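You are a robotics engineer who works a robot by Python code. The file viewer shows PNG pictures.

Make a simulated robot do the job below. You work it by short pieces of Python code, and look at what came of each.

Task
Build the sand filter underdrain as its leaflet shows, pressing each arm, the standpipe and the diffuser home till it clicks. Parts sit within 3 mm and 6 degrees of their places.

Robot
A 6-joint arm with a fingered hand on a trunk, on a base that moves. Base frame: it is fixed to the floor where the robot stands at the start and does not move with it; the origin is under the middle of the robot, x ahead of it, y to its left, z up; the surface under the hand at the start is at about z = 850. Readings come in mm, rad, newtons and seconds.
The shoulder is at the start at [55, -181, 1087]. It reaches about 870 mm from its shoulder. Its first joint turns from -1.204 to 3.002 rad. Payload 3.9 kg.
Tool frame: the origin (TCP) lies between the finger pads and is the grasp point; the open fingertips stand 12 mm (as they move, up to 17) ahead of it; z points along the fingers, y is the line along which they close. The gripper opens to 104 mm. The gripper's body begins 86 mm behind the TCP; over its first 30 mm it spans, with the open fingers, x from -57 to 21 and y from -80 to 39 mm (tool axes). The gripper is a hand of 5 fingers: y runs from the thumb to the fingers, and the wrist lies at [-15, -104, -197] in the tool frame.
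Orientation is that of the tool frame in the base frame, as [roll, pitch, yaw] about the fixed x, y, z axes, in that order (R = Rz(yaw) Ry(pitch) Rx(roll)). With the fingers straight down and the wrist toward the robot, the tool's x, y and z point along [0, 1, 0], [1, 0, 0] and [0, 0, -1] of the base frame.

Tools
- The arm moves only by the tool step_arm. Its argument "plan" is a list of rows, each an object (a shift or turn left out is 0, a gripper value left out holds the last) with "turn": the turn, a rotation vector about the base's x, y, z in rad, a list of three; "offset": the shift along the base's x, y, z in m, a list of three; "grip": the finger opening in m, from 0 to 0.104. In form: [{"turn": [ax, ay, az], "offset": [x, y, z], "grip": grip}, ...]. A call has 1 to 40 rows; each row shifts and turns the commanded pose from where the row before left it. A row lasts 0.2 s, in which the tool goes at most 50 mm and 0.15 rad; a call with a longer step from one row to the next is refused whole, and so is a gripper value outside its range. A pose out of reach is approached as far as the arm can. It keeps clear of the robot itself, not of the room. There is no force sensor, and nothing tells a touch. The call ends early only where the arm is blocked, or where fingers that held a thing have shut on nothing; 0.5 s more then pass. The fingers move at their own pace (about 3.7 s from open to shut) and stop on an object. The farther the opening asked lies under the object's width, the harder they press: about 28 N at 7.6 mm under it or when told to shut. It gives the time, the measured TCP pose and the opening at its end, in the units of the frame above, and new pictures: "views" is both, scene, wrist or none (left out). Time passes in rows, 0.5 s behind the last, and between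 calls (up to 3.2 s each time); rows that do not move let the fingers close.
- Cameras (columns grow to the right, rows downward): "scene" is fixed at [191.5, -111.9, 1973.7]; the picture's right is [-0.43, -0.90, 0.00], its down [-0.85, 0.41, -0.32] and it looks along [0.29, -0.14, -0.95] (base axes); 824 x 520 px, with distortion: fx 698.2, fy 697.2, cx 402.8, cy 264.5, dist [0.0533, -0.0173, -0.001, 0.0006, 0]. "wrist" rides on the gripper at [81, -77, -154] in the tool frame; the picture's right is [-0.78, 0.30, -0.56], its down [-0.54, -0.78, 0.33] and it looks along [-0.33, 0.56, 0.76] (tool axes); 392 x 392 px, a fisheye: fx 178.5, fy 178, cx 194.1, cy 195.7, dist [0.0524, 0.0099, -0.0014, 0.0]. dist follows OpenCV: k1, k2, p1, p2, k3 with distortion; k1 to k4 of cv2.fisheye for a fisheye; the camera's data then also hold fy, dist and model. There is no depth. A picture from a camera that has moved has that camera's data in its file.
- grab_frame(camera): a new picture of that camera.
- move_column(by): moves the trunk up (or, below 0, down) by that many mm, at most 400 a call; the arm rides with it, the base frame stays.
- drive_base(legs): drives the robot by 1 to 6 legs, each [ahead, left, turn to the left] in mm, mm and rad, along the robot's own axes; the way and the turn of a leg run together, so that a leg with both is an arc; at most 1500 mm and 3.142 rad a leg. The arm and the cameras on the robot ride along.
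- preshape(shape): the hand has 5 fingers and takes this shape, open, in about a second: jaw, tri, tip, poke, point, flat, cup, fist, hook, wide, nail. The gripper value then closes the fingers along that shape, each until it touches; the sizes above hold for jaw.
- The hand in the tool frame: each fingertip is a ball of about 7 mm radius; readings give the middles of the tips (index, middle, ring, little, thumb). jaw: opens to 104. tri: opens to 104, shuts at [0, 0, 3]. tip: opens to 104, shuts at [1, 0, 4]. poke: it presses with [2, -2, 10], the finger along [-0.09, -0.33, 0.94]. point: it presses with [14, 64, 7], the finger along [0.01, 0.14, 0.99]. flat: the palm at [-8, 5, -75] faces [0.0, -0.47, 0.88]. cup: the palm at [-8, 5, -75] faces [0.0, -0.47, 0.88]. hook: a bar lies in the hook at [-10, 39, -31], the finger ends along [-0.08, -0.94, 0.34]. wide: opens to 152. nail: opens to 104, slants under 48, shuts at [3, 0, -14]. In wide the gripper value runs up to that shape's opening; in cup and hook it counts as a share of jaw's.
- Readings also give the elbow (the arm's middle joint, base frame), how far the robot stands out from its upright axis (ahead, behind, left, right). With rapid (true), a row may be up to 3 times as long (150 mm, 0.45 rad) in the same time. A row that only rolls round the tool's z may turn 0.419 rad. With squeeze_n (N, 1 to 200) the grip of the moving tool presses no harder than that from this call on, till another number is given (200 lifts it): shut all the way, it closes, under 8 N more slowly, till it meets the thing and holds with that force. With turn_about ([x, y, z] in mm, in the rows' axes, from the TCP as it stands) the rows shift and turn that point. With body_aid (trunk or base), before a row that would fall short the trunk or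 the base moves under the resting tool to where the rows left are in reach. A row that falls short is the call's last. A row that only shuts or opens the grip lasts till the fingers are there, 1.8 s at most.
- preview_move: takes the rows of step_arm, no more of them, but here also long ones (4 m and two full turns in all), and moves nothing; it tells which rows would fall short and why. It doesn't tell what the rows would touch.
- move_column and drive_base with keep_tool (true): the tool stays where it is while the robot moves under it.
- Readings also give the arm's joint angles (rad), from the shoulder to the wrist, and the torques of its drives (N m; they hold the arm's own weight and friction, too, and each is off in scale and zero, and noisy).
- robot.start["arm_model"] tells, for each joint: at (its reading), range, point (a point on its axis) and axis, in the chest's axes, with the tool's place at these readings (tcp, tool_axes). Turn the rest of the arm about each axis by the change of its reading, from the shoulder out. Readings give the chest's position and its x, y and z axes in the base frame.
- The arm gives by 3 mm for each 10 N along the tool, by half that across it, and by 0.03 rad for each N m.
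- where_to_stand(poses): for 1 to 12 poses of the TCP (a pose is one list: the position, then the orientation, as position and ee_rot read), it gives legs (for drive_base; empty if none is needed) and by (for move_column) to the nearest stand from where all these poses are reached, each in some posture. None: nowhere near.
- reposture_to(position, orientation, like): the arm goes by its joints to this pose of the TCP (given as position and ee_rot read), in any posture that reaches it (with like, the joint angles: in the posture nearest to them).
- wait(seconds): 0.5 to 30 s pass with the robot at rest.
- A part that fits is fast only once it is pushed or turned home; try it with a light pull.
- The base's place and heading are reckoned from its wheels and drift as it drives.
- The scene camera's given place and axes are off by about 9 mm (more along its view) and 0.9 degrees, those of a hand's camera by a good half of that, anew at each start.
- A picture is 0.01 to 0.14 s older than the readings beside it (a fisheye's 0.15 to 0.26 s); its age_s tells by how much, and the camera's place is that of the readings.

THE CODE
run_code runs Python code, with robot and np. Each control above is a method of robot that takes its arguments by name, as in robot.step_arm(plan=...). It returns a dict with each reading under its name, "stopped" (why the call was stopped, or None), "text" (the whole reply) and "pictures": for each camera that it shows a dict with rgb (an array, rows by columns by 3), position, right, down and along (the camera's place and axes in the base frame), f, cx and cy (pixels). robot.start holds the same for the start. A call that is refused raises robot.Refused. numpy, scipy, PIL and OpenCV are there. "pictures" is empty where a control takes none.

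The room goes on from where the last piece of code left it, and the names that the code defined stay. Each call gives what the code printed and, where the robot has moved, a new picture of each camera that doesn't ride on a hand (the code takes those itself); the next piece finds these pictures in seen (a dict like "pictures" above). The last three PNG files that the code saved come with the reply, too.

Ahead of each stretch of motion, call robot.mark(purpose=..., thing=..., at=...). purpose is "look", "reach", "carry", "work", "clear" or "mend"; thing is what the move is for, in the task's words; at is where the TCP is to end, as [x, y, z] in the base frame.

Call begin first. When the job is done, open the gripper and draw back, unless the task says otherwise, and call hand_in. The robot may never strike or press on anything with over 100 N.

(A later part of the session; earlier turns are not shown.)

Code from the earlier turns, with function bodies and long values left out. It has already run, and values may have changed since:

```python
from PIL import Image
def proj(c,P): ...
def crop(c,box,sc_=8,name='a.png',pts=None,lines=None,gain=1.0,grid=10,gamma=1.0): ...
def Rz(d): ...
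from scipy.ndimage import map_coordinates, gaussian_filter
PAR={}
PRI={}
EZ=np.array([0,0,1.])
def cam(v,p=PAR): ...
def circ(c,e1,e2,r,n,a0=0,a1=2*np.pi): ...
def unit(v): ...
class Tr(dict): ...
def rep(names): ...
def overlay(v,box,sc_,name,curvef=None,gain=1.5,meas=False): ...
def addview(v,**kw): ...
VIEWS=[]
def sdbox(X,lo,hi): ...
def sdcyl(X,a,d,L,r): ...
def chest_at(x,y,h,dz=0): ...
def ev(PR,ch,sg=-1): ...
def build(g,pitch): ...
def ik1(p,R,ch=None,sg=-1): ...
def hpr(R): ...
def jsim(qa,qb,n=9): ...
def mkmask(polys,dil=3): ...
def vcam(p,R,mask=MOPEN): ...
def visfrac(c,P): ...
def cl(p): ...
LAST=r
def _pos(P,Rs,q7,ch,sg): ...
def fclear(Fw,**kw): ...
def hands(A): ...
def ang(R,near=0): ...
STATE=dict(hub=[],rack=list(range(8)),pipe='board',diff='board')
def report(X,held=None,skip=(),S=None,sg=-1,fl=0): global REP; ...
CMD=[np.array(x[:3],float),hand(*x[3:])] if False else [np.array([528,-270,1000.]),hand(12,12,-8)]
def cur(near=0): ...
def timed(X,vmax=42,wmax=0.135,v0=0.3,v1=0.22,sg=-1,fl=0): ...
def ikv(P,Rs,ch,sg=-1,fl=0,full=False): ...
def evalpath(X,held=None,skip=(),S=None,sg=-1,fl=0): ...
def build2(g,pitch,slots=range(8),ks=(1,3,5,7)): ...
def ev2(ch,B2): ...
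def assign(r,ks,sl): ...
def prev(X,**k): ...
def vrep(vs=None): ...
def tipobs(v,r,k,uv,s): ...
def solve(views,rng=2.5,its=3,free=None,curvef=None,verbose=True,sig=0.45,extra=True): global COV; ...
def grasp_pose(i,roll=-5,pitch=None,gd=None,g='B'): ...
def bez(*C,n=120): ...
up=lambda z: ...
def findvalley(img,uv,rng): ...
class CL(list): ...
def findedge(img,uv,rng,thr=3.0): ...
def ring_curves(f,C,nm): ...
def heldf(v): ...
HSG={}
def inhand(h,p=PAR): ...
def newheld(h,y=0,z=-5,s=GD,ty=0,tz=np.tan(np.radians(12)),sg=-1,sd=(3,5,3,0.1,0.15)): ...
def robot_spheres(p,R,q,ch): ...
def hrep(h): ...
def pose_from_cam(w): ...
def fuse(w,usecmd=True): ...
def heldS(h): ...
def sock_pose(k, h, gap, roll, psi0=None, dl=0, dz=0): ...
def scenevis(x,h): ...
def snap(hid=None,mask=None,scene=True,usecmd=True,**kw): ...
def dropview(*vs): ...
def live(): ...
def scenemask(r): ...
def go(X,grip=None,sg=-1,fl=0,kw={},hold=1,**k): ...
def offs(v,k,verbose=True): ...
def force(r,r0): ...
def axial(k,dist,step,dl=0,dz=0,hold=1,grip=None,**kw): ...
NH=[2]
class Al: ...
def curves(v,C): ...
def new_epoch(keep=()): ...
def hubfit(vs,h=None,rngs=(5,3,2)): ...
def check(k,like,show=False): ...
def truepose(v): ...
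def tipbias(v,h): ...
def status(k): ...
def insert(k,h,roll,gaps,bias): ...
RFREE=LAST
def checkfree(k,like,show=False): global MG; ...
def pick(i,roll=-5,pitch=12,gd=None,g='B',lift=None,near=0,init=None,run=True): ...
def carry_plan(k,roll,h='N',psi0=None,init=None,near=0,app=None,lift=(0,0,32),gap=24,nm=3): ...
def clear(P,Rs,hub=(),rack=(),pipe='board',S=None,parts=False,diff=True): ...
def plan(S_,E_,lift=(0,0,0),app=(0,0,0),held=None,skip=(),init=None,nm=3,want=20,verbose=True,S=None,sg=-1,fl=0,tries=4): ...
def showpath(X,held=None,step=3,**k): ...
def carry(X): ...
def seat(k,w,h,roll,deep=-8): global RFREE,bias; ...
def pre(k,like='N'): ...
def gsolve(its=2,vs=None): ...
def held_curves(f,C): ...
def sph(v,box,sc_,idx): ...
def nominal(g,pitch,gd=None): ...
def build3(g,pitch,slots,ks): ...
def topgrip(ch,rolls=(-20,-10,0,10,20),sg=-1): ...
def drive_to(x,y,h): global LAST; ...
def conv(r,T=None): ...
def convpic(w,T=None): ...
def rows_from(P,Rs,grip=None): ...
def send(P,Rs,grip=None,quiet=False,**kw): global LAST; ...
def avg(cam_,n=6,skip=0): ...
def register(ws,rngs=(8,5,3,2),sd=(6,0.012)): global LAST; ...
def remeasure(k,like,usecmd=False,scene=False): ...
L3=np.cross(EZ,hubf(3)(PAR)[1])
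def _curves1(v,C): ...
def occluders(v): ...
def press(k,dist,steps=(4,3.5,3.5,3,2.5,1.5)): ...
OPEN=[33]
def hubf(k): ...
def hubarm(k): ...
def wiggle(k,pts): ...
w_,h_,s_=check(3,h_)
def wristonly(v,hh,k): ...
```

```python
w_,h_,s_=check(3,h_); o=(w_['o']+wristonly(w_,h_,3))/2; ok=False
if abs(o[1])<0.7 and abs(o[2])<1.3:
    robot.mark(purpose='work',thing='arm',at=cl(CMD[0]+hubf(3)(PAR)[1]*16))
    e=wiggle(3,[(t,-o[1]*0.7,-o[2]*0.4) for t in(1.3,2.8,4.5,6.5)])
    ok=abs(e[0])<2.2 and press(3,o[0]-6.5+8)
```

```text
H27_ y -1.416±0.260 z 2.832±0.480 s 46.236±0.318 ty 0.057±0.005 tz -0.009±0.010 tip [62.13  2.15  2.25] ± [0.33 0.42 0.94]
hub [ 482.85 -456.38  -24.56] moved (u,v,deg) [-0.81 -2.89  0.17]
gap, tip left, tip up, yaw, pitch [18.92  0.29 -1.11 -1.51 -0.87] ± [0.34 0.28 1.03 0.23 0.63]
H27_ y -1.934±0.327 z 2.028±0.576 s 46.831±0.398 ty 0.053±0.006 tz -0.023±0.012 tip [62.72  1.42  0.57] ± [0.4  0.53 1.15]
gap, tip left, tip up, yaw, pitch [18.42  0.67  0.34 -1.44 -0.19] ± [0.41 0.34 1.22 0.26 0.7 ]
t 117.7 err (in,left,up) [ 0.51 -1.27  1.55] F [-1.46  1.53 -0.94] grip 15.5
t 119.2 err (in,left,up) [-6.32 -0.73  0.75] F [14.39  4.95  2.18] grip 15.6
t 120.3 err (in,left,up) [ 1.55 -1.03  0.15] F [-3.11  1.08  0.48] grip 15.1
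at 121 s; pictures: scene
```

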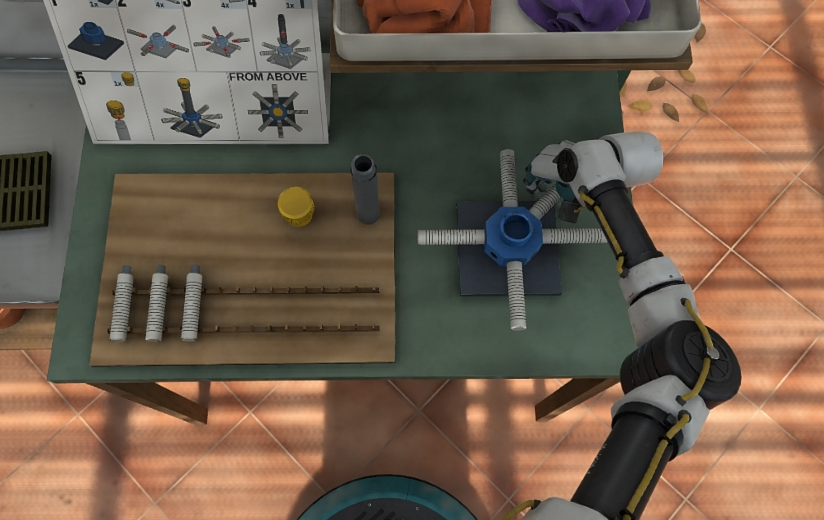

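```python
w_,h_,s_=checkfree(3,h_); wristonly(w_,h_,3); o=w_['o']; print('height 70 mm from the tip',o[2]-70*np.radians(o[4]))
Image.fromarray(np.hstack([overlay(w_,(115,165,225,255),7,None),overlay(s_,(510,170,580,240),9,None,gain=1.6)])).save('f.png')
```

```text
H28_ y 0.182±0.259 z 2.223±0.585 s 48.537±0.389 ty 0.016±0.007 tz -0.043±0.010 tip [64.47  1.21 -0.53] ± [0.37 0.57 1.1 ]
hub [ 482.83 -456.38  -24.57] moved (u,v,deg) [-0.82 -2.89  0.16]
gap, tip left, tip up, yaw, pitch [0.8  0.91 2.56 0.58 1.28] ± [0.39 0.4  1.19 0.32 0.59]
H28_ y 0.088±0.318 z 1.962±0.677 s 48.740±0.460 ty 0.012±0.008 tz -0.047±0.011 tip [64.66  0.9  -1.09] ± [0.44 0.67 1.29]
gap, tip left, tip up, yaw, pitch [0.61 1.11 3.15 0.67 1.54] ± [0.45 0.47 1.37 0.37 0.66]
height 70 mm from the tip 1.000501536772529
at 121 s; pictures: f.png
```

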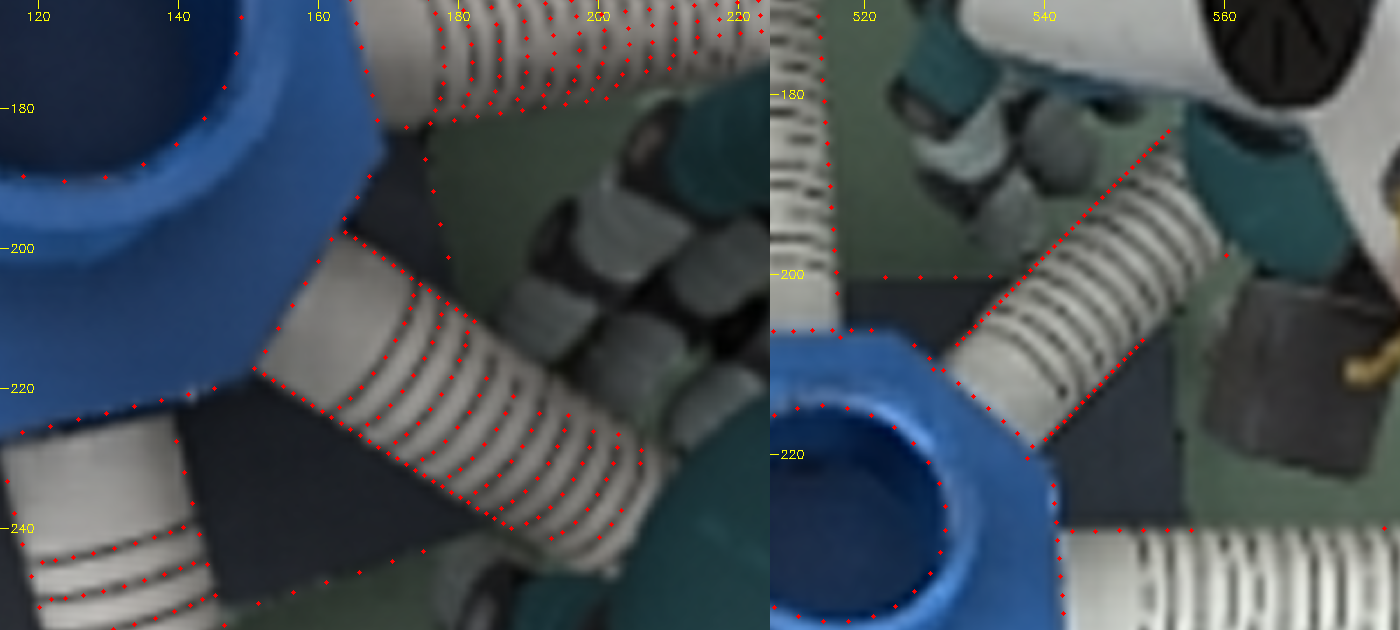

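```python
STATE['hub']=[6,4,2,0,3]
for pt in (0,6,12):
    n=nominal('B',pt)
    for i in (5,6,7):
        print('pitch',pt,'slot',i,[(r_,round(float(evalpath(np.array([grasp_pose(i,r_,pt,69),grasp_pose(i,r_,pt,69)+up(32)]))[1].min()),2)) for r_ in(-4,-10,-15,-20,-24)])
    for k in (1,5,7):
        s_=''
        for r_ in (-28,-22,-16,-10,-5,0,5,10,14,18,22):
            q,ql,o=evalpath(np.array([sock_pose(k,n,-1,r_),sock_pose(k,n,24,r_),sock_pose(k,n,24,r_)+up(30),sock_pose(k,n,2,r_)+up(30)])); o={a:v.min() for a,v in o.items()}; m=min(o,key=o.get)
            if ql.min()>0.03 and o[m]>1: s_+=' | r%d q%.2f %s %d'%(r_,ql.min(),m,o[m])+(' pipe %d'%o['pipe'] if o['pipe']<40 else '')
        print('   k',k,s_)
```

```text
pitch 0 slot 5 [(-4, 0.16), (-10, 0.2), (-15, 0.24), (-20, 0.28), (-24, 0.31)]
pitch 0 slot 6 [(-4, 0.12), (-10, 0.14), (-15, 0.16), (-20, 0.19), (-24, 0.21)]
pitch 0 slot 7 [(-4, 0.03), (-10, 0.1), (-15, 0.14), (-20, 0.16), (-24, 0.18)]
   k 1  | r-5 q0.06 h0 17
   k 5  | r5 q0.39 h4 14 pipe 14 | r10 q0.36 h4 12 pipe 30 | r14 q0.32 h4 10 pipe 36 | r18 q0.28 h4 8 | r22 q0.22 h4 6
   k 7  | r22 q0.06 h6 6
pitch 6 slot 5 [(-4, 0.25), (-10, 0.28), (-15, 0.32), (-20, 0.36), (-24, 0.39)]
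pitch 6 slot 6 [(-4, 0.21), (-10, 0.23), (-15, 0.25), (-20, 0.27), (-24, 0.3)]
pitch 6 slot 7 [(-4, -0.09), (-10, -0.04), (-15, 0.03), (-20, 0.07), (-24, 0.08)]
   k 1  | r-5 q0.03 h0 14 | r0 q0.05 h0 13
   k 5  | r0 q0.50 pipe 8 pipe 8 | r5 q0.47 h4 12 pipe 23 | r10 q0.45 h4 9 pipe 38 | r14 q0.43 h4 7 | r18 q0.39 h4 5 | r22 q0.34 h4 4
   k 7  | r22 q0.05 h6 4
pitch 12 slot 5 [(-4, 0.33), (-10, 0.36), (-15, 0.39), (-20, 0.43), (-24, 0.43)]
pitch 12 slot 6 [(-4, 0.1), (-10, 0.16), (-15, 0.19), (-20, 0.21), (-24, 0.21)]
pitch 12 slot 7 [(-4, -0.19), (-10, -0.14), (-15, -0.12), (-20, -0.1), (-24, -0.1)]
   k 1  | r0 q0.04 h0 10 | r5 q0.06 h0 8
   k 5  | r-28 q0.47 pipe 6 pipe 6 | r-5 q0.49 pipe 7 pipe 7 | r0 q0.47 h4 10 pipe 19 | r5 q0.44 h4 8 pipe 33 | r10 q0.42 h4 6 | r14 q0.41 h4 4 | r18 q0.39 h4 3 | r22 q0.38 h4 1
   k 7  | r22 q0.05 h6 1
at 121 s; pictures: none, as the robot has not moved
```

```python
pick(5,roll=-6,pitch=3,gd=70,near=20)
N=nominal('B',3,70); PAR[N+'ty']=0.04; PAR[N+'y']=-1; PAR[N+'z']=1
X=carry_plan(7,22,N,psi0=20,near=65,app=tuple(-hubf(7)(PAR)[1]*14+EZ*8)); showpath(X,heldS(N),2)
```

```text
path: qual 0.12 (at 0.15) jump 0.02 len 688 zmax 958 {'hub': 15, 'table': 11, 'pipe': 30, 'h6': 21, 'h4': 16, 'h2': 31, 'h3': 0, 'r5': 0, 'r6': 9, 'rail': 2}
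t 126.3 20 rows; pos [590.83  71.07 883.5 ] err [ 0.65  0.71 -0.14] mrad [2.09 7.75 3.05] grip 34.1  
13.8 [[7.2, 15.4, 4.0], [-11.0, 15.3, 4.4], [-26.9, 15.1, 1.4], [-43.9, 11.1, -12.1], [0.6, -16.6, 2.5]]
path: qual 0.21 (at 0.95) jump 0.01 len 453 zmax 921 {'hub': 44, 'table': 11, 'h6': 20, 'r6': 9, 'rail': 2, 'Hhub': 3, 'Htable': 8, 'Hh6': 21, 'Hh0': 21, 'Hr6': 29, 'Hrail': -6}
14 rows
[590.  70. 901.  65.  -6.   3.] 0.23 {'table': 28, 'r6': 20, 'rail': 15, 'Htable': 25, 'Hrail': 9}
[568.  17. 918.  59.  -2.   3.] 0.27 {'Hrail': 26}
[537. -57. 920.  51.   3.   3.] 0.41 {'Hrail': 27}
[ 505. -132.  921.   43.    9.    3.] 0.44 {'Hrail': 28}
[ 474. -207.  921.   35.   14.    3.] 0.49 {'rail': 27, 'Hrail': 27}
[ 447. -274.  920.   27.   19.    3.] 0.34 {'Hh6': 29}
[ 434. -316.  916.   23.   22.    3.] 0.21 {'h6': 29, 'Hhub': 14, 'Hh6': 28}
at 128 s; pictures: scene
```

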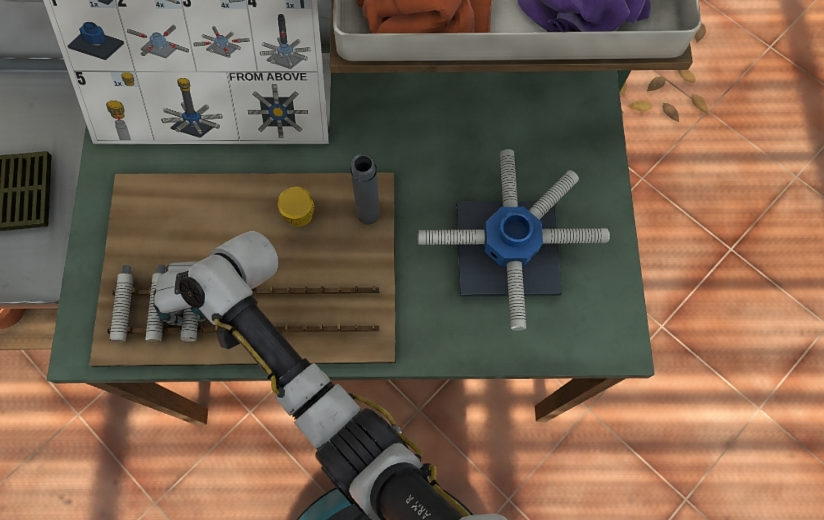

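```python
r=carry(X); print(r['fingertips'])
```

```text
t 131.7 15 rows; pos [ 436.47 -326.1   912.9 ] err [0.48 0.77 1.75] mrad [ 7.44  2.23 -4.65] grip 13.0  
[[4.8, 16.3, 4.1], [-11.0, 15.3, 4.4], [-28.1, 14.2, 0.2], [-43.9, 11.1, -12.1], [0.6, -16.6, 2.5]]
at 132 s; pictures: scene
```

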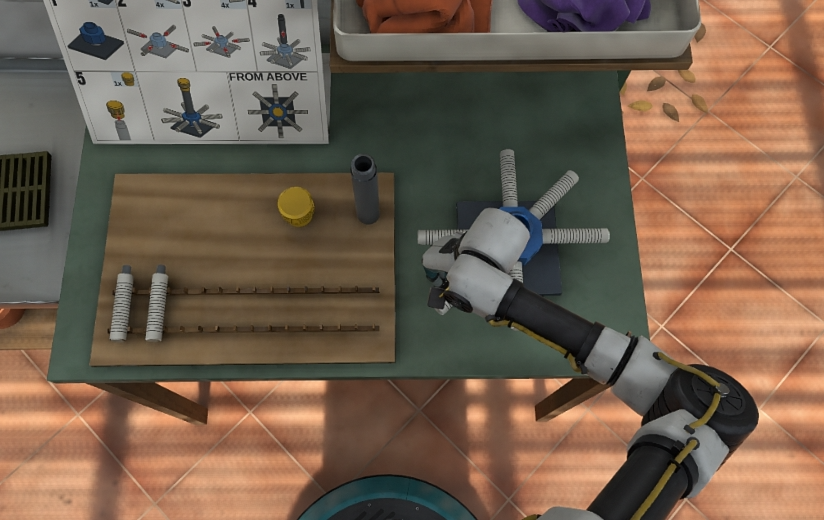

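```python
def pre(k,like):
    w,h,s=check(k,like); w['o2']=wristonly(w,h,k); D=hubf(k)(PAR)[1]; print('bias',np.array([D,np.cross(EZ,D),EZ])@tipbias(w,h))
    c=proj(cam(s),hubf(k)(PAR)[0]-D*60)[0].astype(int)
    Image.fromarray(np.hstack([overlay(w,(130,170,290,330),4,None),overlay(s,(c[0]-64,c[1]-64,c[0]+64,c[1]+64),5,None)])).save('b%d.png'%NH[0]); return w,h,s
w,h,s=pre(7,N)
```

```text
H29_ y -0.602±0.375 z 2.872±0.706 s 70.734±0.458 ty 0.096±0.007 tz 0.050±0.013 tip [-86.23  -8.85  -1.45] ± [0.37 0.5  0.91]
hub [ 482.78 -456.38  -24.58] moved (u,v,deg) [-0.87 -2.91  0.15]
gap, tip left, tip up, yaw, pitch [22.46 -5.24  1.75 -2.99  1.24] ± [0.41 0.31 1.02 0.18 0.83]
H29_ y -0.605±0.375 z 2.862±0.705 s 70.731±0.458 ty 0.096±0.007 tz 0.050±0.013 tip [-86.23  -8.85  -1.48] ± [0.37 0.5  0.92]
gap, tip left, tip up, yaw, pitch [22.46 -5.24  1.75 -2.99  1.23] ± [0.41 0.31 1.01 0.17 0.83]
bias [-0.21 -0.75  1.19]
at 132 s; pictures: b29.png
```

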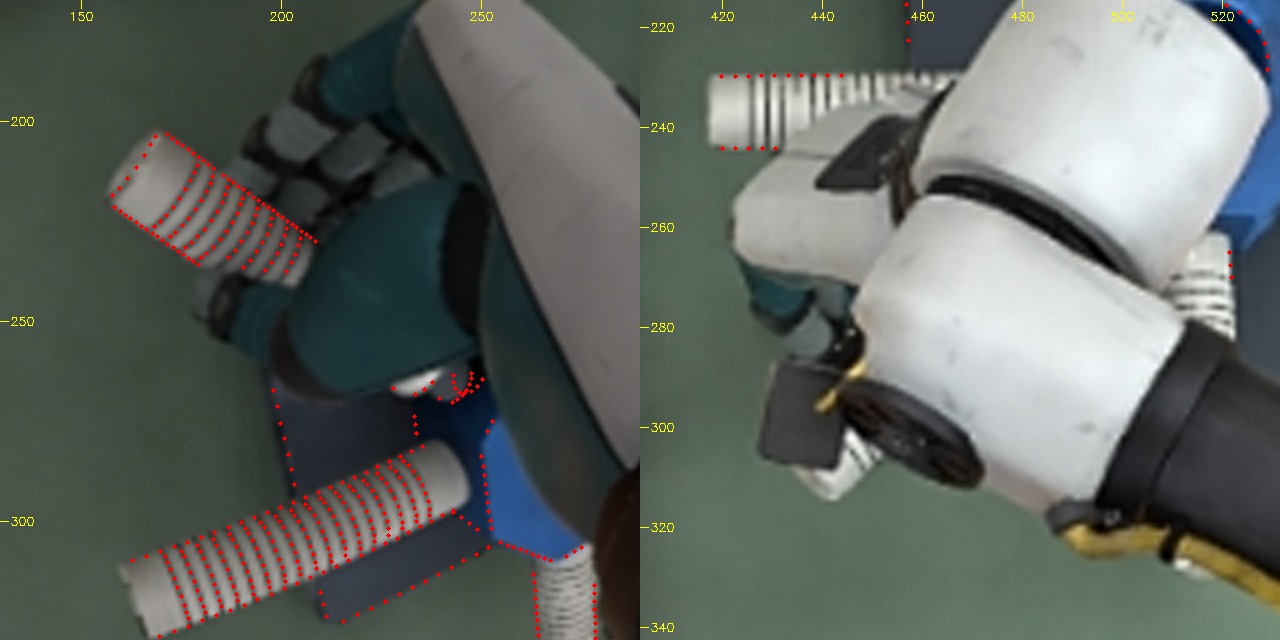

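```python
def lineup(k,w,h,roll):
    global RFREE
    b=tipbias(w,h); E=sock_pose(k,h,19,roll,psi0=cur()[3]); E[:3]-=b; E2=sock_pose(k,h,20.2,roll,psi0=cur()[3]); E2[:3]-=b; c_=cur()
    Y=np.array([c_+(E2-c_)*0.55,E2,E]); send(Y[:,:3],hands(Y[:,3:]),quiet=True); RFREE=LAST
def enter(k,w,tol=(0.8,1.4)):
    o=(w['o']+w['o2'])/2
    if abs(o[1])>tol[0] or abs(o[2])>tol[1] or not 17.3<o[0]<21.5: print('not lined up'); return False
    robot.mark(purpose='work',thing='arm',at=cl(CMD[0]+hubf(k)(PAR)[1]*(o[0]-2)))
    e=wiggle(k,[(t,-o[1]*0.7,-o[2]*0.5) for t in(1.3,2.8,4.8,7.5)])
    return abs(e[0])<2.2 and press(k,o[0]-7.5+8)
Image.fromarray(np.hstack([overlay(w,(215,245,265,290),12,None,gain=2.2),crop(w,(215,245,265,290),12,None,gain=2.2)])).save('g.png')
lineup(7,w,h,22)
```

```text
at 133 s; pictures: scene, g.png
```

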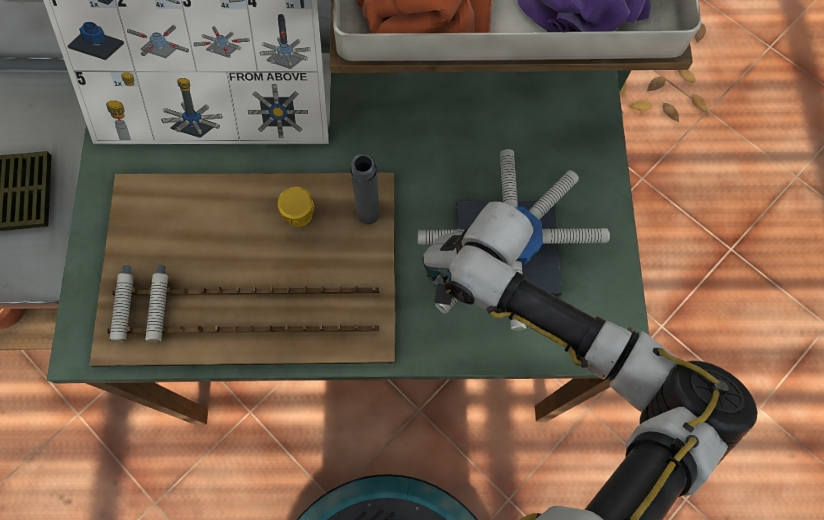

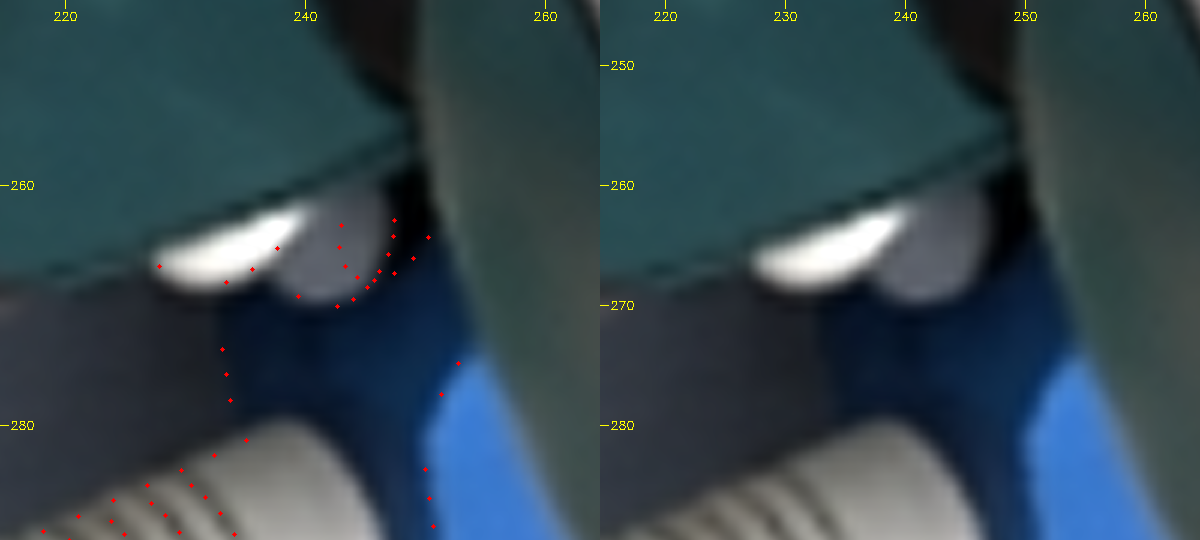

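```python
OPEN[0]=31
w,h,s=pre(7,h); ok=enter(7,w)
```

```text
H30_ y -0.658±0.393 z 3.236±0.763 s 71.662±0.493 ty 0.048±0.007 tz 0.044±0.014 tip [-87.48  -4.87  -0.62] ± [0.43 0.53 0.96]
hub [ 482.78 -456.44  -24.58] moved (u,v,deg) [-0.84 -2.97  0.15]
gap, tip left, tip up, yaw, pitch [18.92  4.3  -3.08  2.23 -1.67] ± [0.45 0.32 0.97 0.18 0.81]
H30_ y -0.711±0.386 z 3.130±0.750 s 71.574±0.482 ty 0.047±0.006 tz 0.041±0.013 tip [-87.4   -4.85  -0.49] ± [0.43 0.49 0.88]
gap, tip left, tip up, yaw, pitch [18.93  4.3  -3.08  2.23 -1.68] ± [0.45 0.32 0.97 0.18 0.81]
bias [-0.83  0.13  0.62]
not lined up
at 133 s; pictures: b30.png
```

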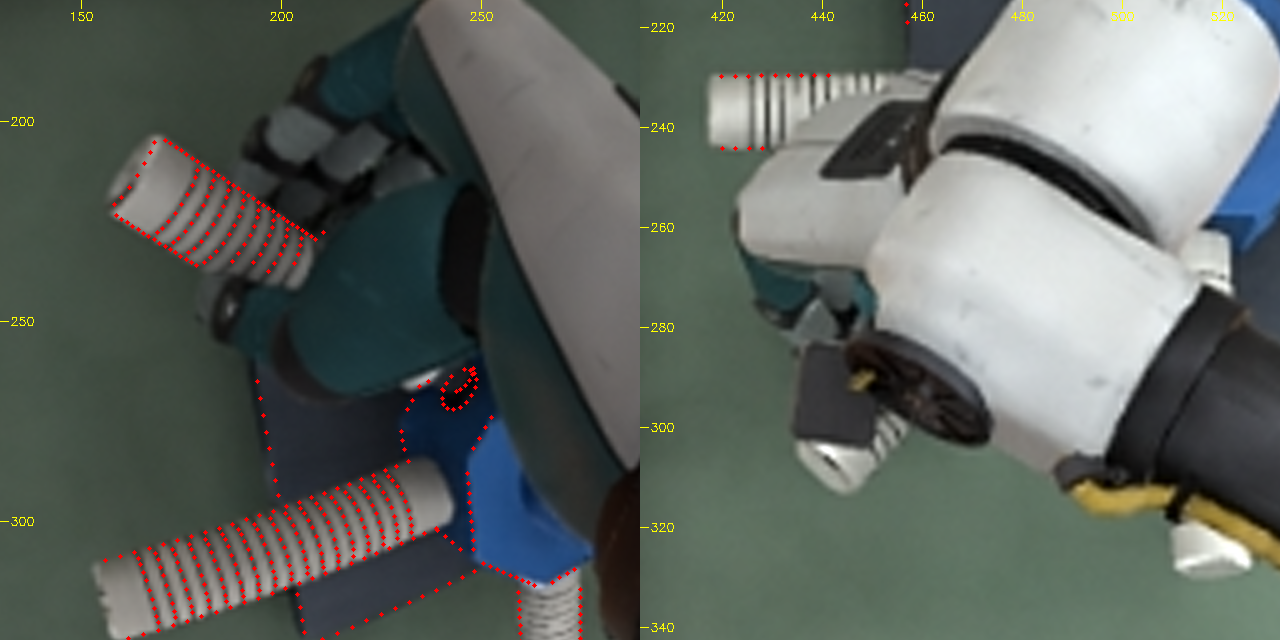

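```python
print(LAST['fingertips'],LAST['grip_width']); status(7)
wn=avg('wrist',6)
Image.fromarray(np.hstack([overlay(w,(215,245,265,290),10,None,gain=2.2),crop(wn,(215,245,265,290),10,None,gain=2.2),crop(VIEWS[w['id']-2],(150,185,240,275),5,None,gain=2,grid=20),crop(wn,(150,185,240,275),5,None,gain=2,grid=20)])).save('h.png')
```

```text
[[5.6, 15.4, 4.0], [-11.0, 15.3, 4.4], [-28.1, 14.2, 0.2], [-43.9, 11.1, -12.1], [-0.6, -16.9, 3.6]] 13.1
t 132.7 err (in,left,up) [-0.26  0.22  0.25] F [0. 0. 0.] grip 13.1
at 133 s; pictures: h.png
```

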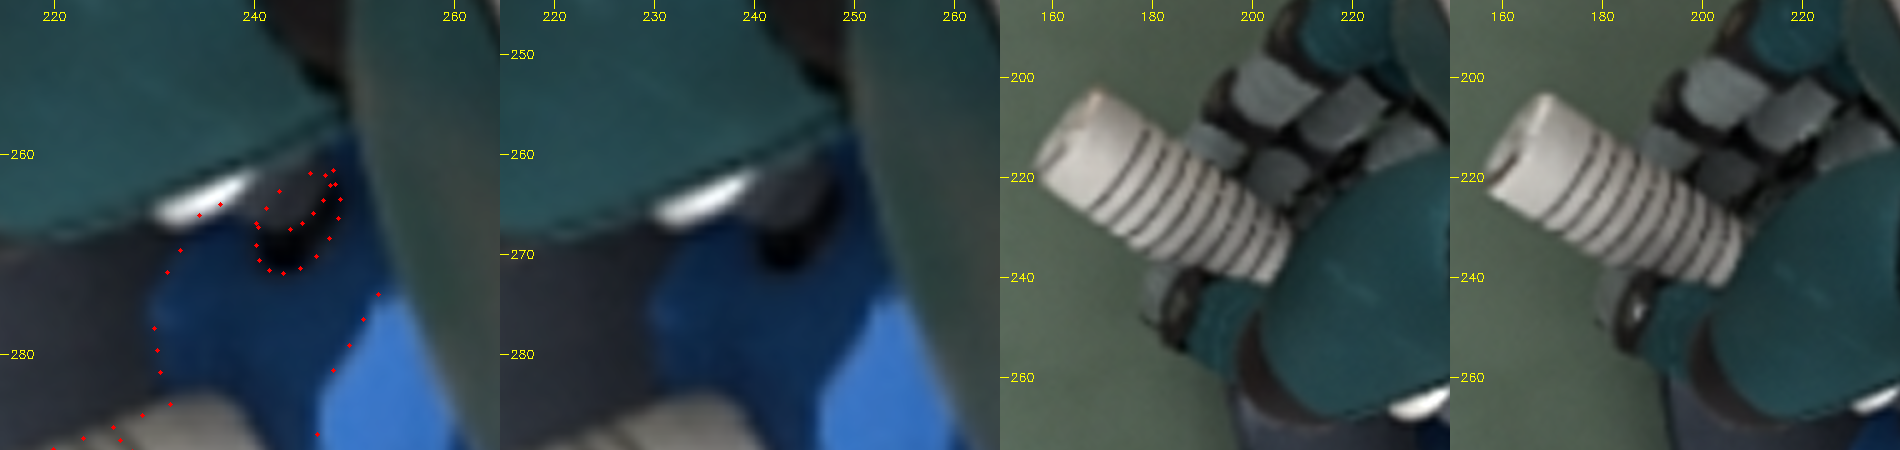

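```python
b=tipbias(w,h); E=sock_pose(7,h,18.6,22,psi0=20); E[:3]-=b; c_=cur(20); Y=np.array([c_+(E-c_)*t for t in(0.5,0.9,1)]); send(Y[:,:3],hands(Y[:,3:]),quiet=True); RFREE=LAST; print(LAST['fingertips'])
```

```text
[[5.6, 15.4, 4.0], [-11.0, 15.3, 4.4], [-28.1, 14.2, 0.2], [-43.9, 11.1, -12.1], [-0.6, -16.9, 3.6]]
at 134 s; pictures: scene
```

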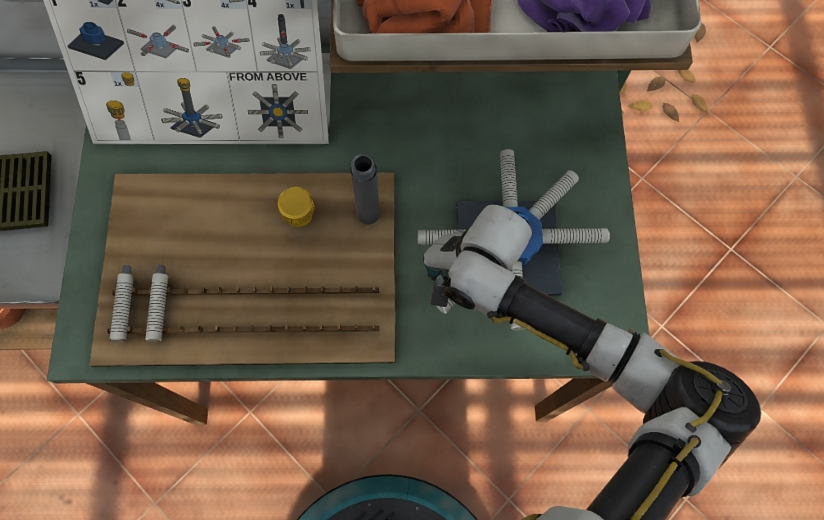

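```python
w,h,s=pre(7,h); overlay(w,(215,245,265,290),10,'h.png',gain=2.2); ok=enter(7,w)
```

```text
H31_ y -0.560±0.393 z 3.330±0.761 s 71.710±0.492 ty 0.048±0.007 tz 0.045±0.014 tip [-87.52  -4.74  -0.58] ± [0.43 0.51 0.93]
hub [ 482.66 -456.41  -24.53] moved (u,v,deg) [-0.97 -2.99  0.19]
gap, tip left, tip up, yaw, pitch [18.41  1.36 -0.09  0.33 -0.23] ± [0.46 0.34 1.02 0.19 0.84]
H31_ y -0.570±0.392 z 3.301±0.760 s 71.692±0.492 ty 0.048±0.007 tz 0.044±0.013 tip [-87.51  -4.73  -0.58] ± [0.43 0.51 0.92]
gap, tip left, tip up, yaw, pitch [18.42  1.36 -0.1   0.34 -0.26] ± [0.46 0.34 1.01 0.18 0.84]
bias [-0.82  1.2   0.48]
not lined up
at 134 s; pictures: b31.png, h.png
```

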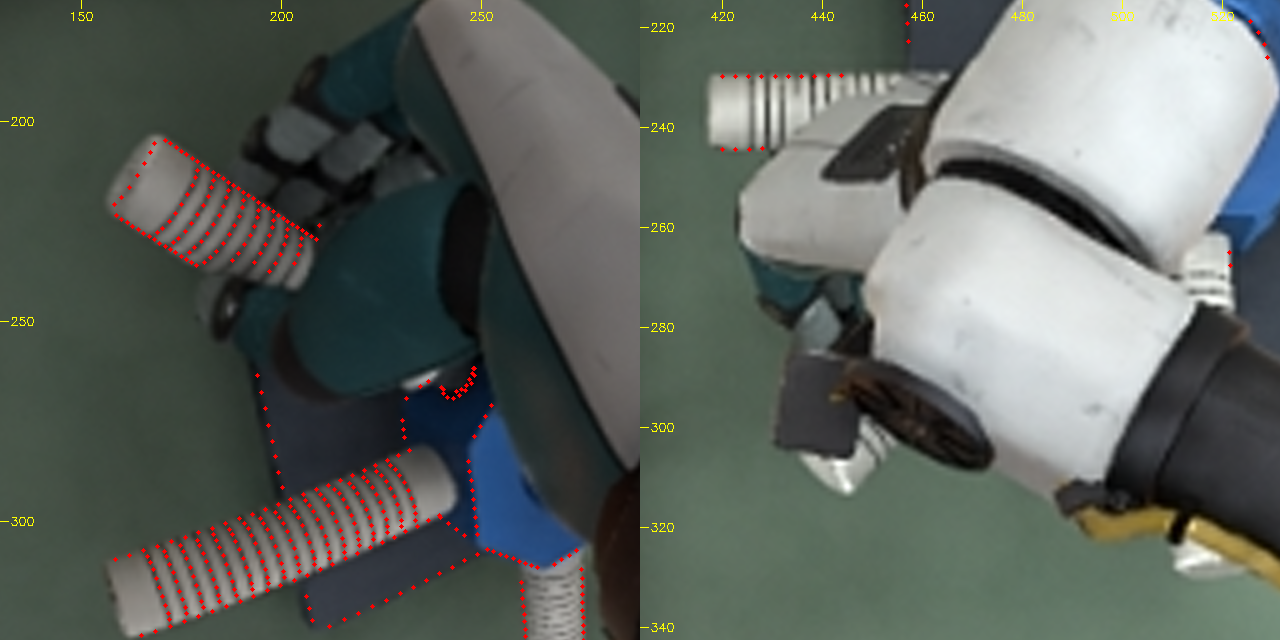

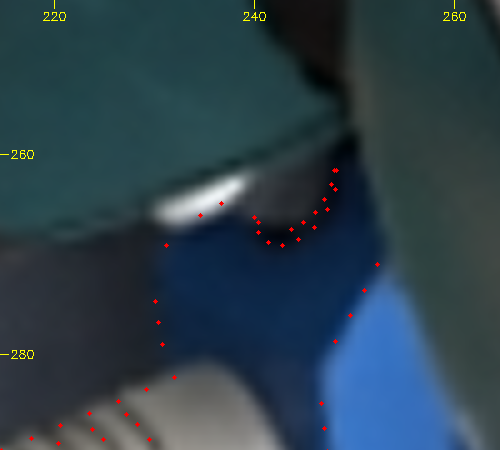

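```python
def enter(k,w,tol=(1.6,1.6)):
    o=(w['o']+w['o2'])/2
    if abs(o[1])>tol[0] or abs(o[2])>tol[1] or not 17.3<o[0]<21.5: print('not lined up'); return False
    robot.mark(purpose='work',thing='arm',at=cl(CMD[0]+hubf(k)(PAR)[1]*(o[0]-2)))
    e=wiggle(k,[(t,-o[1]*0.75,-o[2]*0.55) for t in(0.7,2.2,4.5,7.5)])
    return abs(e[0])<2.2 and press(k,o[0]-7.5+8)
ok=enter(7,w)
```

```text
t 134.7 err (in,left,up) [-0.67  1.56  1.62] F [ 0.95  0.21 -0.93] grip 13.1
t 136.2 err (in,left,up) [-10.12   0.88   1.52] F [16.47  0.25  1.53] grip 13.1
t 137.2 err (in,left,up) [ 4.46  0.61 -0.28] F [-6.46 -0.82  2.21] grip 13.1
at 138 s; pictures: scene
```

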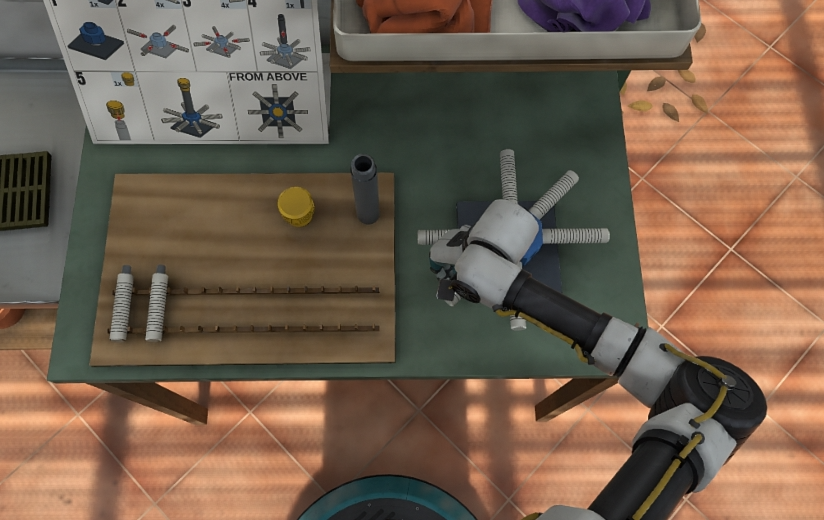

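```python
def post(k,h):
    w_,h_,s_=(checkfree if ok else check)(k,h); o=w_['o']; print('height 95 mm from the tip %.1f'%(o[2]-95*np.radians(o[4]))); return w_,h_,s_
w_,h_,s_=post(7,h)
```

```text
H32_ y 0.580±0.439 z 4.322±1.008 s 72.811±0.639 ty 0.057±0.014 tz 0.063±0.017 tip [-88.5   -4.42  -1.23] ± [0.52 1.13 1.23]
hub [ 482.77 -456.52  -24.56] moved (u,v,deg) [-0.82 -3.04  0.17]
gap, tip left, tip up, yaw, pitch [ 5.87 -0.3  -0.11 -0.21  0.85] ± [0.57 1.05 1.3  0.57 1.12]
height 95 mm from the tip -1.5
at 138 s; pictures: none, as the robot has not moved
```

```python
a_=overlay(w_,(145,190,265,290),6,None,gain=1.8)
PAR[h_+'s']+=5; PRI[h_+'s']=(PAR[h_+'s'],3); hubfit([w_,s_],h_,(2,2)); hrep(h_); o=offs(w_,7); print(o[2]-95*np.radians(o[4]))
Image.fromarray(np.hstack([a_,overlay(w_,(145,190,265,290),6,None,gain=1.8)])).save('i.png')
```

```text
hub [ 482.77 -456.51  -24.56] moved (u,v,deg) [-0.82 -3.04  0.17]
H32_ y 0.355±0.456 z 3.773±1.037 s 77.463±0.654 ty 0.051±0.013 tz 0.056±0.017 tip [-93.19  -4.44  -1.42] ± [0.54 1.16 1.26]
gap, tip left, tip up, yaw, pitch [ 1.18 -0.12 -0.24 -0.09  0.36] ± [0.59 1.12 1.3  0.58 1.08]
-0.8417532692482392
at 138 s; pictures: i.png
```

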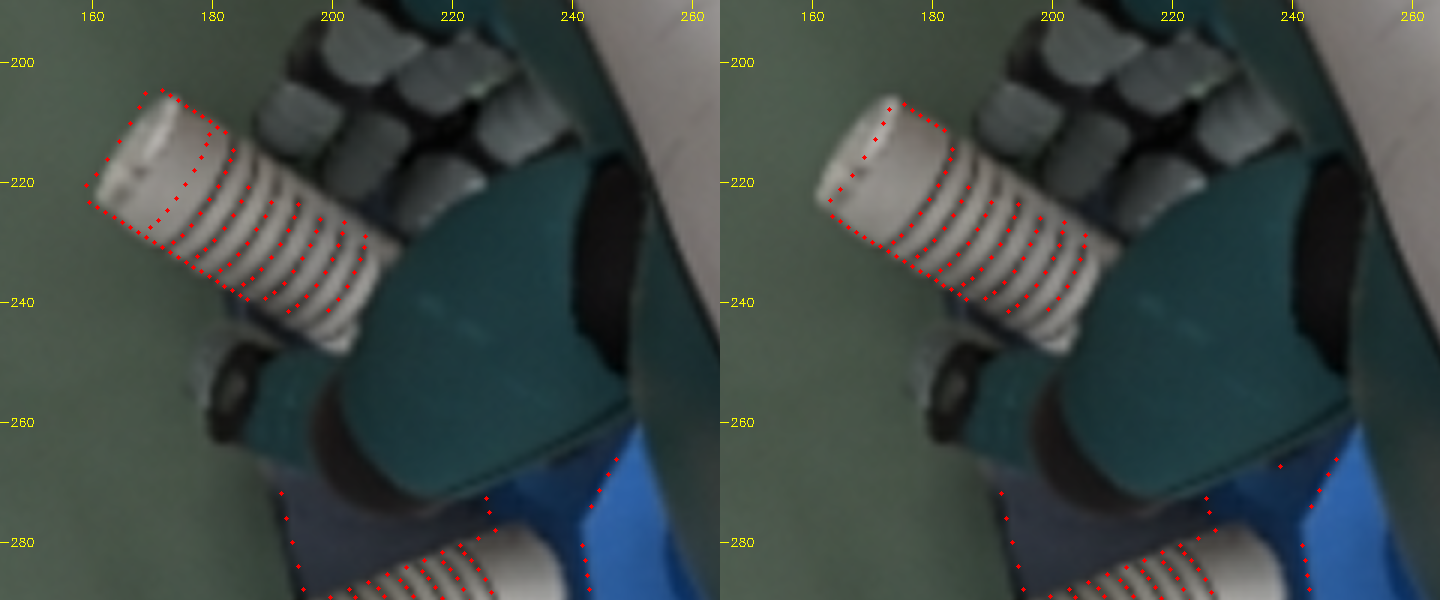

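```python
STATE['hub']=[6,4,2,0,3,7]
_rem=remeasure
def remeasure(k,like,usecmd=False,scene=False):
    w,h,s=_rem(None,like,usecmd,scene); vs=[w,s] if scene else [w]
    for _ in range(2):
        a,d=heldf(w)(PAR); c=cam(w); ww=unit((c['position']-a)-d*((c['position']-a)@d))
        def I(j): uv=proj(c,circ(a-d*(PAR['rg0']+j*PAR['rgp']),ww,np.cross(d,ww),12,9,-0.6,0.6)); return map_coordinates(w['rgb'][...,1],[uv[:,1],uv[:,0]],order=1).mean()
        dip=lambda j:1-I(j)/((I(j-0.45)+I(j+0.45))/2); j0,dj=(16,1) if HSG[h]<0 else (0,-1); ref=dip(j0-2*dj)
        sh=dj*5 if dip(j0)<0.35*ref else (-dj*5 if dip(j0+dj)>0.5*ref else 0)
        if not sh: break
        PAR[h+'s']+=sh; PRI[h+'s']=(PAR[h+'s'],3); solve(vs,2,3,lambda n:n.startswith(h),verbose=False,extra=False); print('ring shift',sh); hrep(h)
    return w,h,s
pick(6,roll=-10,pitch=11,gd=68,near=20)
N=nominal('B',11,68)
X=carry_plan(5,6,N,psi0=-70,near=65,app=tuple(-hubf(5)(PAR)[1]*3+EZ*22),nm=4); showpath(X,heldS(N),3)
```

```text
path: qual 0.14 (at 0.10) jump 0.01 len 546 zmax 951 {'hub': 30, 'table': 9, 'h6': 12, 'h7': 0, 'r6': 0, 'r7': 10, 'rail': 5}
t 142.8 17 rows; pos [616.03 121.41 883.8 ] err [0.09 1.6  0.27] mrad [1.13 8.16 0.12] grip 33.4  
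17.0 [[4.2, 16.0, 2.5], [-11.0, 16.4, 3.3], [-26.8, 14.5, -0.2], [-43.4, 13.7, -12.5], [0.0, -17.4, 3.0]]
path: qual 0.18 (at 0.00) jump 0.02 len 611 zmax 969 {'hub': 41, 'table': 9, 'pipe': 31, 'h6': 34, 'h4': 23, 'r7': 10, 'rail': 5, 'Hhub': 3, 'Htable': 9, 'Hpipe': 31, 'Hh6': 21, 'Hh4': 21, 'Hr7': 28, 'Hrail': -6}
22 rows
[616. 119. 898.  65. -10.  11.] 0.23 {'table': 24, 'r7': 19, 'rail': 14, 'Htable': 23, 'Hrail': 7}
[594.  56. 927.  54.  -9.  11.] 0.3 {}
[558. -60. 945.  32.  -6.  10.] 0.46 {}
[ 536. -171.  959.    9.   -3.   10.] 0.52 {}
[ 539. -266.  968.  -14.    0.    9.] 0.43 {}
[ 571. -338.  966.  -36.    3.    9.] 0.42 {}
[ 602. -390.  944.  -57.    5.   10.] 0.46 {'Hhub': 10, 'Hh6': 28}
[ 610. -409.  910.  -65.    6.   11.] 0.5 {'h4': 23, 'Hhub': 3, 'Hh6': 21, 'Hh4': 21}
at 144 s; pictures: scene
```

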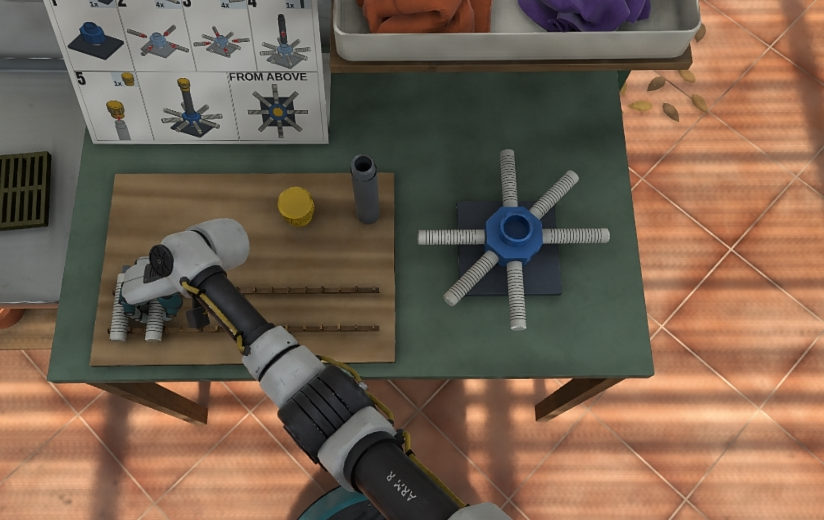

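```python
r=carry(X); print(r['fingertips'])
```

```text
t 149.5 23 rows; pos [ 609.69 -409.48  911.4 ] err [-0.29 -0.41  1.09] mrad [ 4.73 -0.44  4.86] grip 16.7  
[[6.5, 16.3, 2.4], [-11.0, 16.4, 3.3], [-29.0, 15.6, 1.0], [-43.4, 13.7, -12.5], [-1.3, -15.9, 3.0]]
at 150 s; pictures: scene
```

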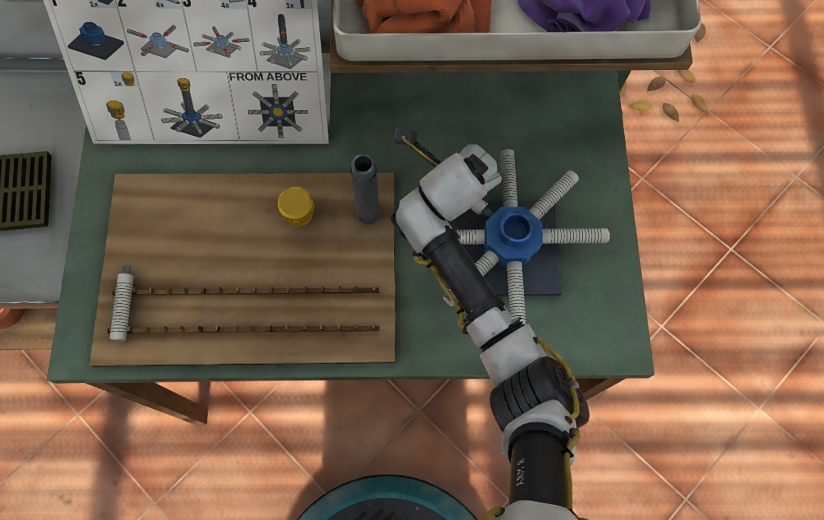

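```python
w,h,s=pre(5,N)
```

```text
H33_ y -0.263±0.282 z 3.894±0.606 s 68.608±0.385 ty 0.030±0.008 tz 0.205±0.016 tip [-82.84  -2.79 -13.13] ± [0.22 0.58 1.16]
hub [ 482.79 -456.42  -24.59] moved (u,v,deg) [-0.84 -2.95  0.14]
gap, tip left, tip up, yaw, pitch [22.75  4.15 -1.48  2.71  0.96] ± [0.31 0.45 1.23 0.33 0.95]
H33_ y -0.200±0.282 z 3.860±0.604 s 68.713±0.395 ty 0.032±0.008 tz 0.216±0.019 tip [-82.76  -2.82 -14.03] ± [0.23 0.6  1.37]
gap, tip left, tip up, yaw, pitch [22.72  4.22 -0.66  2.72  1.45] ± [0.31 0.46 1.43 0.33 1.06]
bias [0.18 1.2  1.1 ]
at 150 s; pictures: b33.png
```

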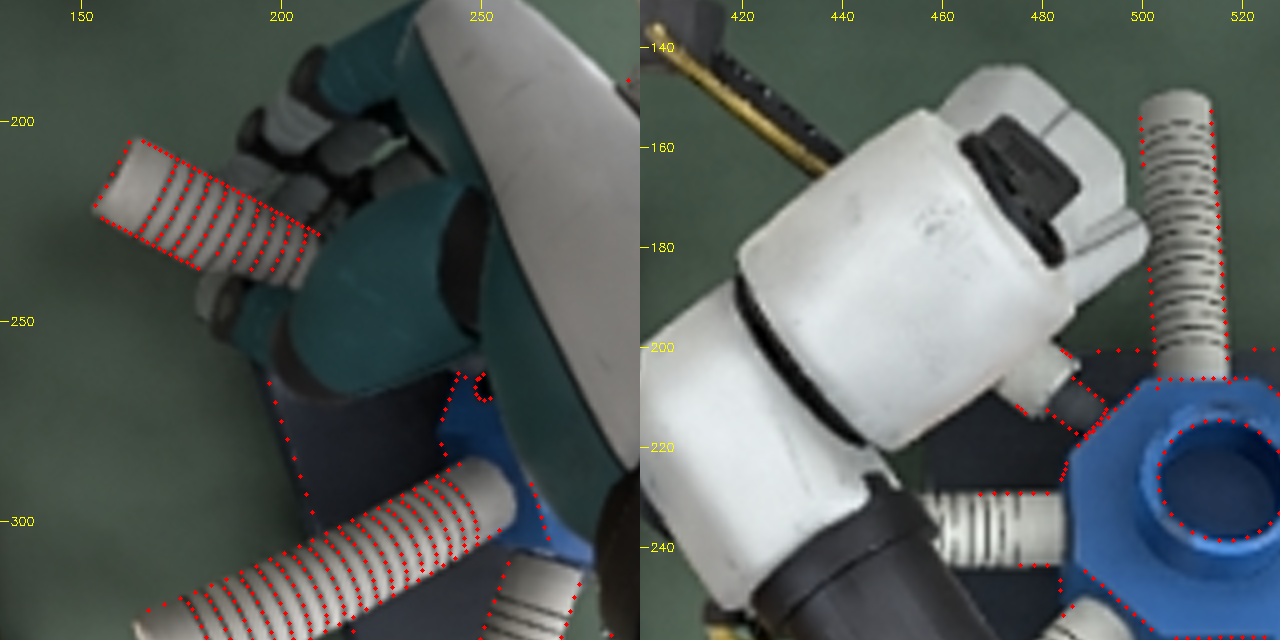

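```python
import inspect
lineup(5,w,h,6); print(cur())
```

```text
[ 606.26 -409.9   913.27  -67.86    6.     11.89]
at 151 s; pictures: scene
```

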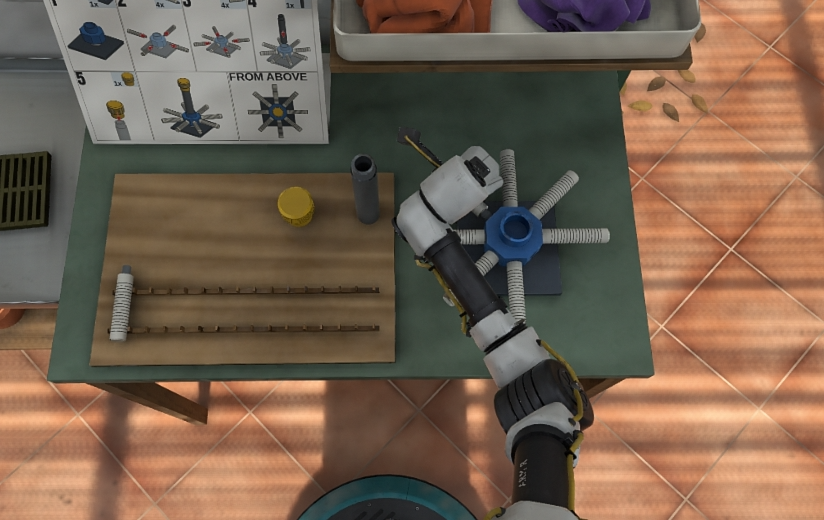

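```python
print(OPEN); w,h,s=pre(5,h); ok=enter(5,w); print(ok)
```

```text
[31]
H34_ y -0.506±0.274 z 3.268±0.586 s 68.204±0.372 ty 0.031±0.008 tz 0.214±0.017 tip [-82.3   -3.03 -14.36] ± [0.22 0.61 1.23]
hub [ 482.8  -456.49  -24.58] moved (u,v,deg) [-0.81 -3.    0.14]
gap, tip left, tip up, yaw, pitch [19.85 -1.3   0.35 -0.02 -0.09] ± [0.31 0.48 1.28 0.34 0.96]
H34_ y -0.664±0.280 z 3.252±0.593 s 67.995±0.385 ty 0.029±0.007 tz 0.196±0.017 tip [-82.39  -3.07 -12.92] ± [0.22 0.55 1.25]
gap, tip left, tip up, yaw, pitch [19.97 -1.49 -1.13 -0.05 -1.04] ± [0.32 0.43 1.29 0.31 0.98]
bias [-0.35  0.16  0.29]
t 151.6 err (in,left,up) [-0.7  -1.06  0.62] F [-0.11  0.65 -0.26] grip 16.6
t 153.0 err (in,left,up) [-8.97 -0.28  1.12] F [16.72 -2.55  3.17] grip 15.9
t 153.9 err (in,left,up) [3.8  0.28 0.72] F [-5.39  1.05  0.37] grip 15.7
True
at 155 s; pictures: scene, b34.png
```

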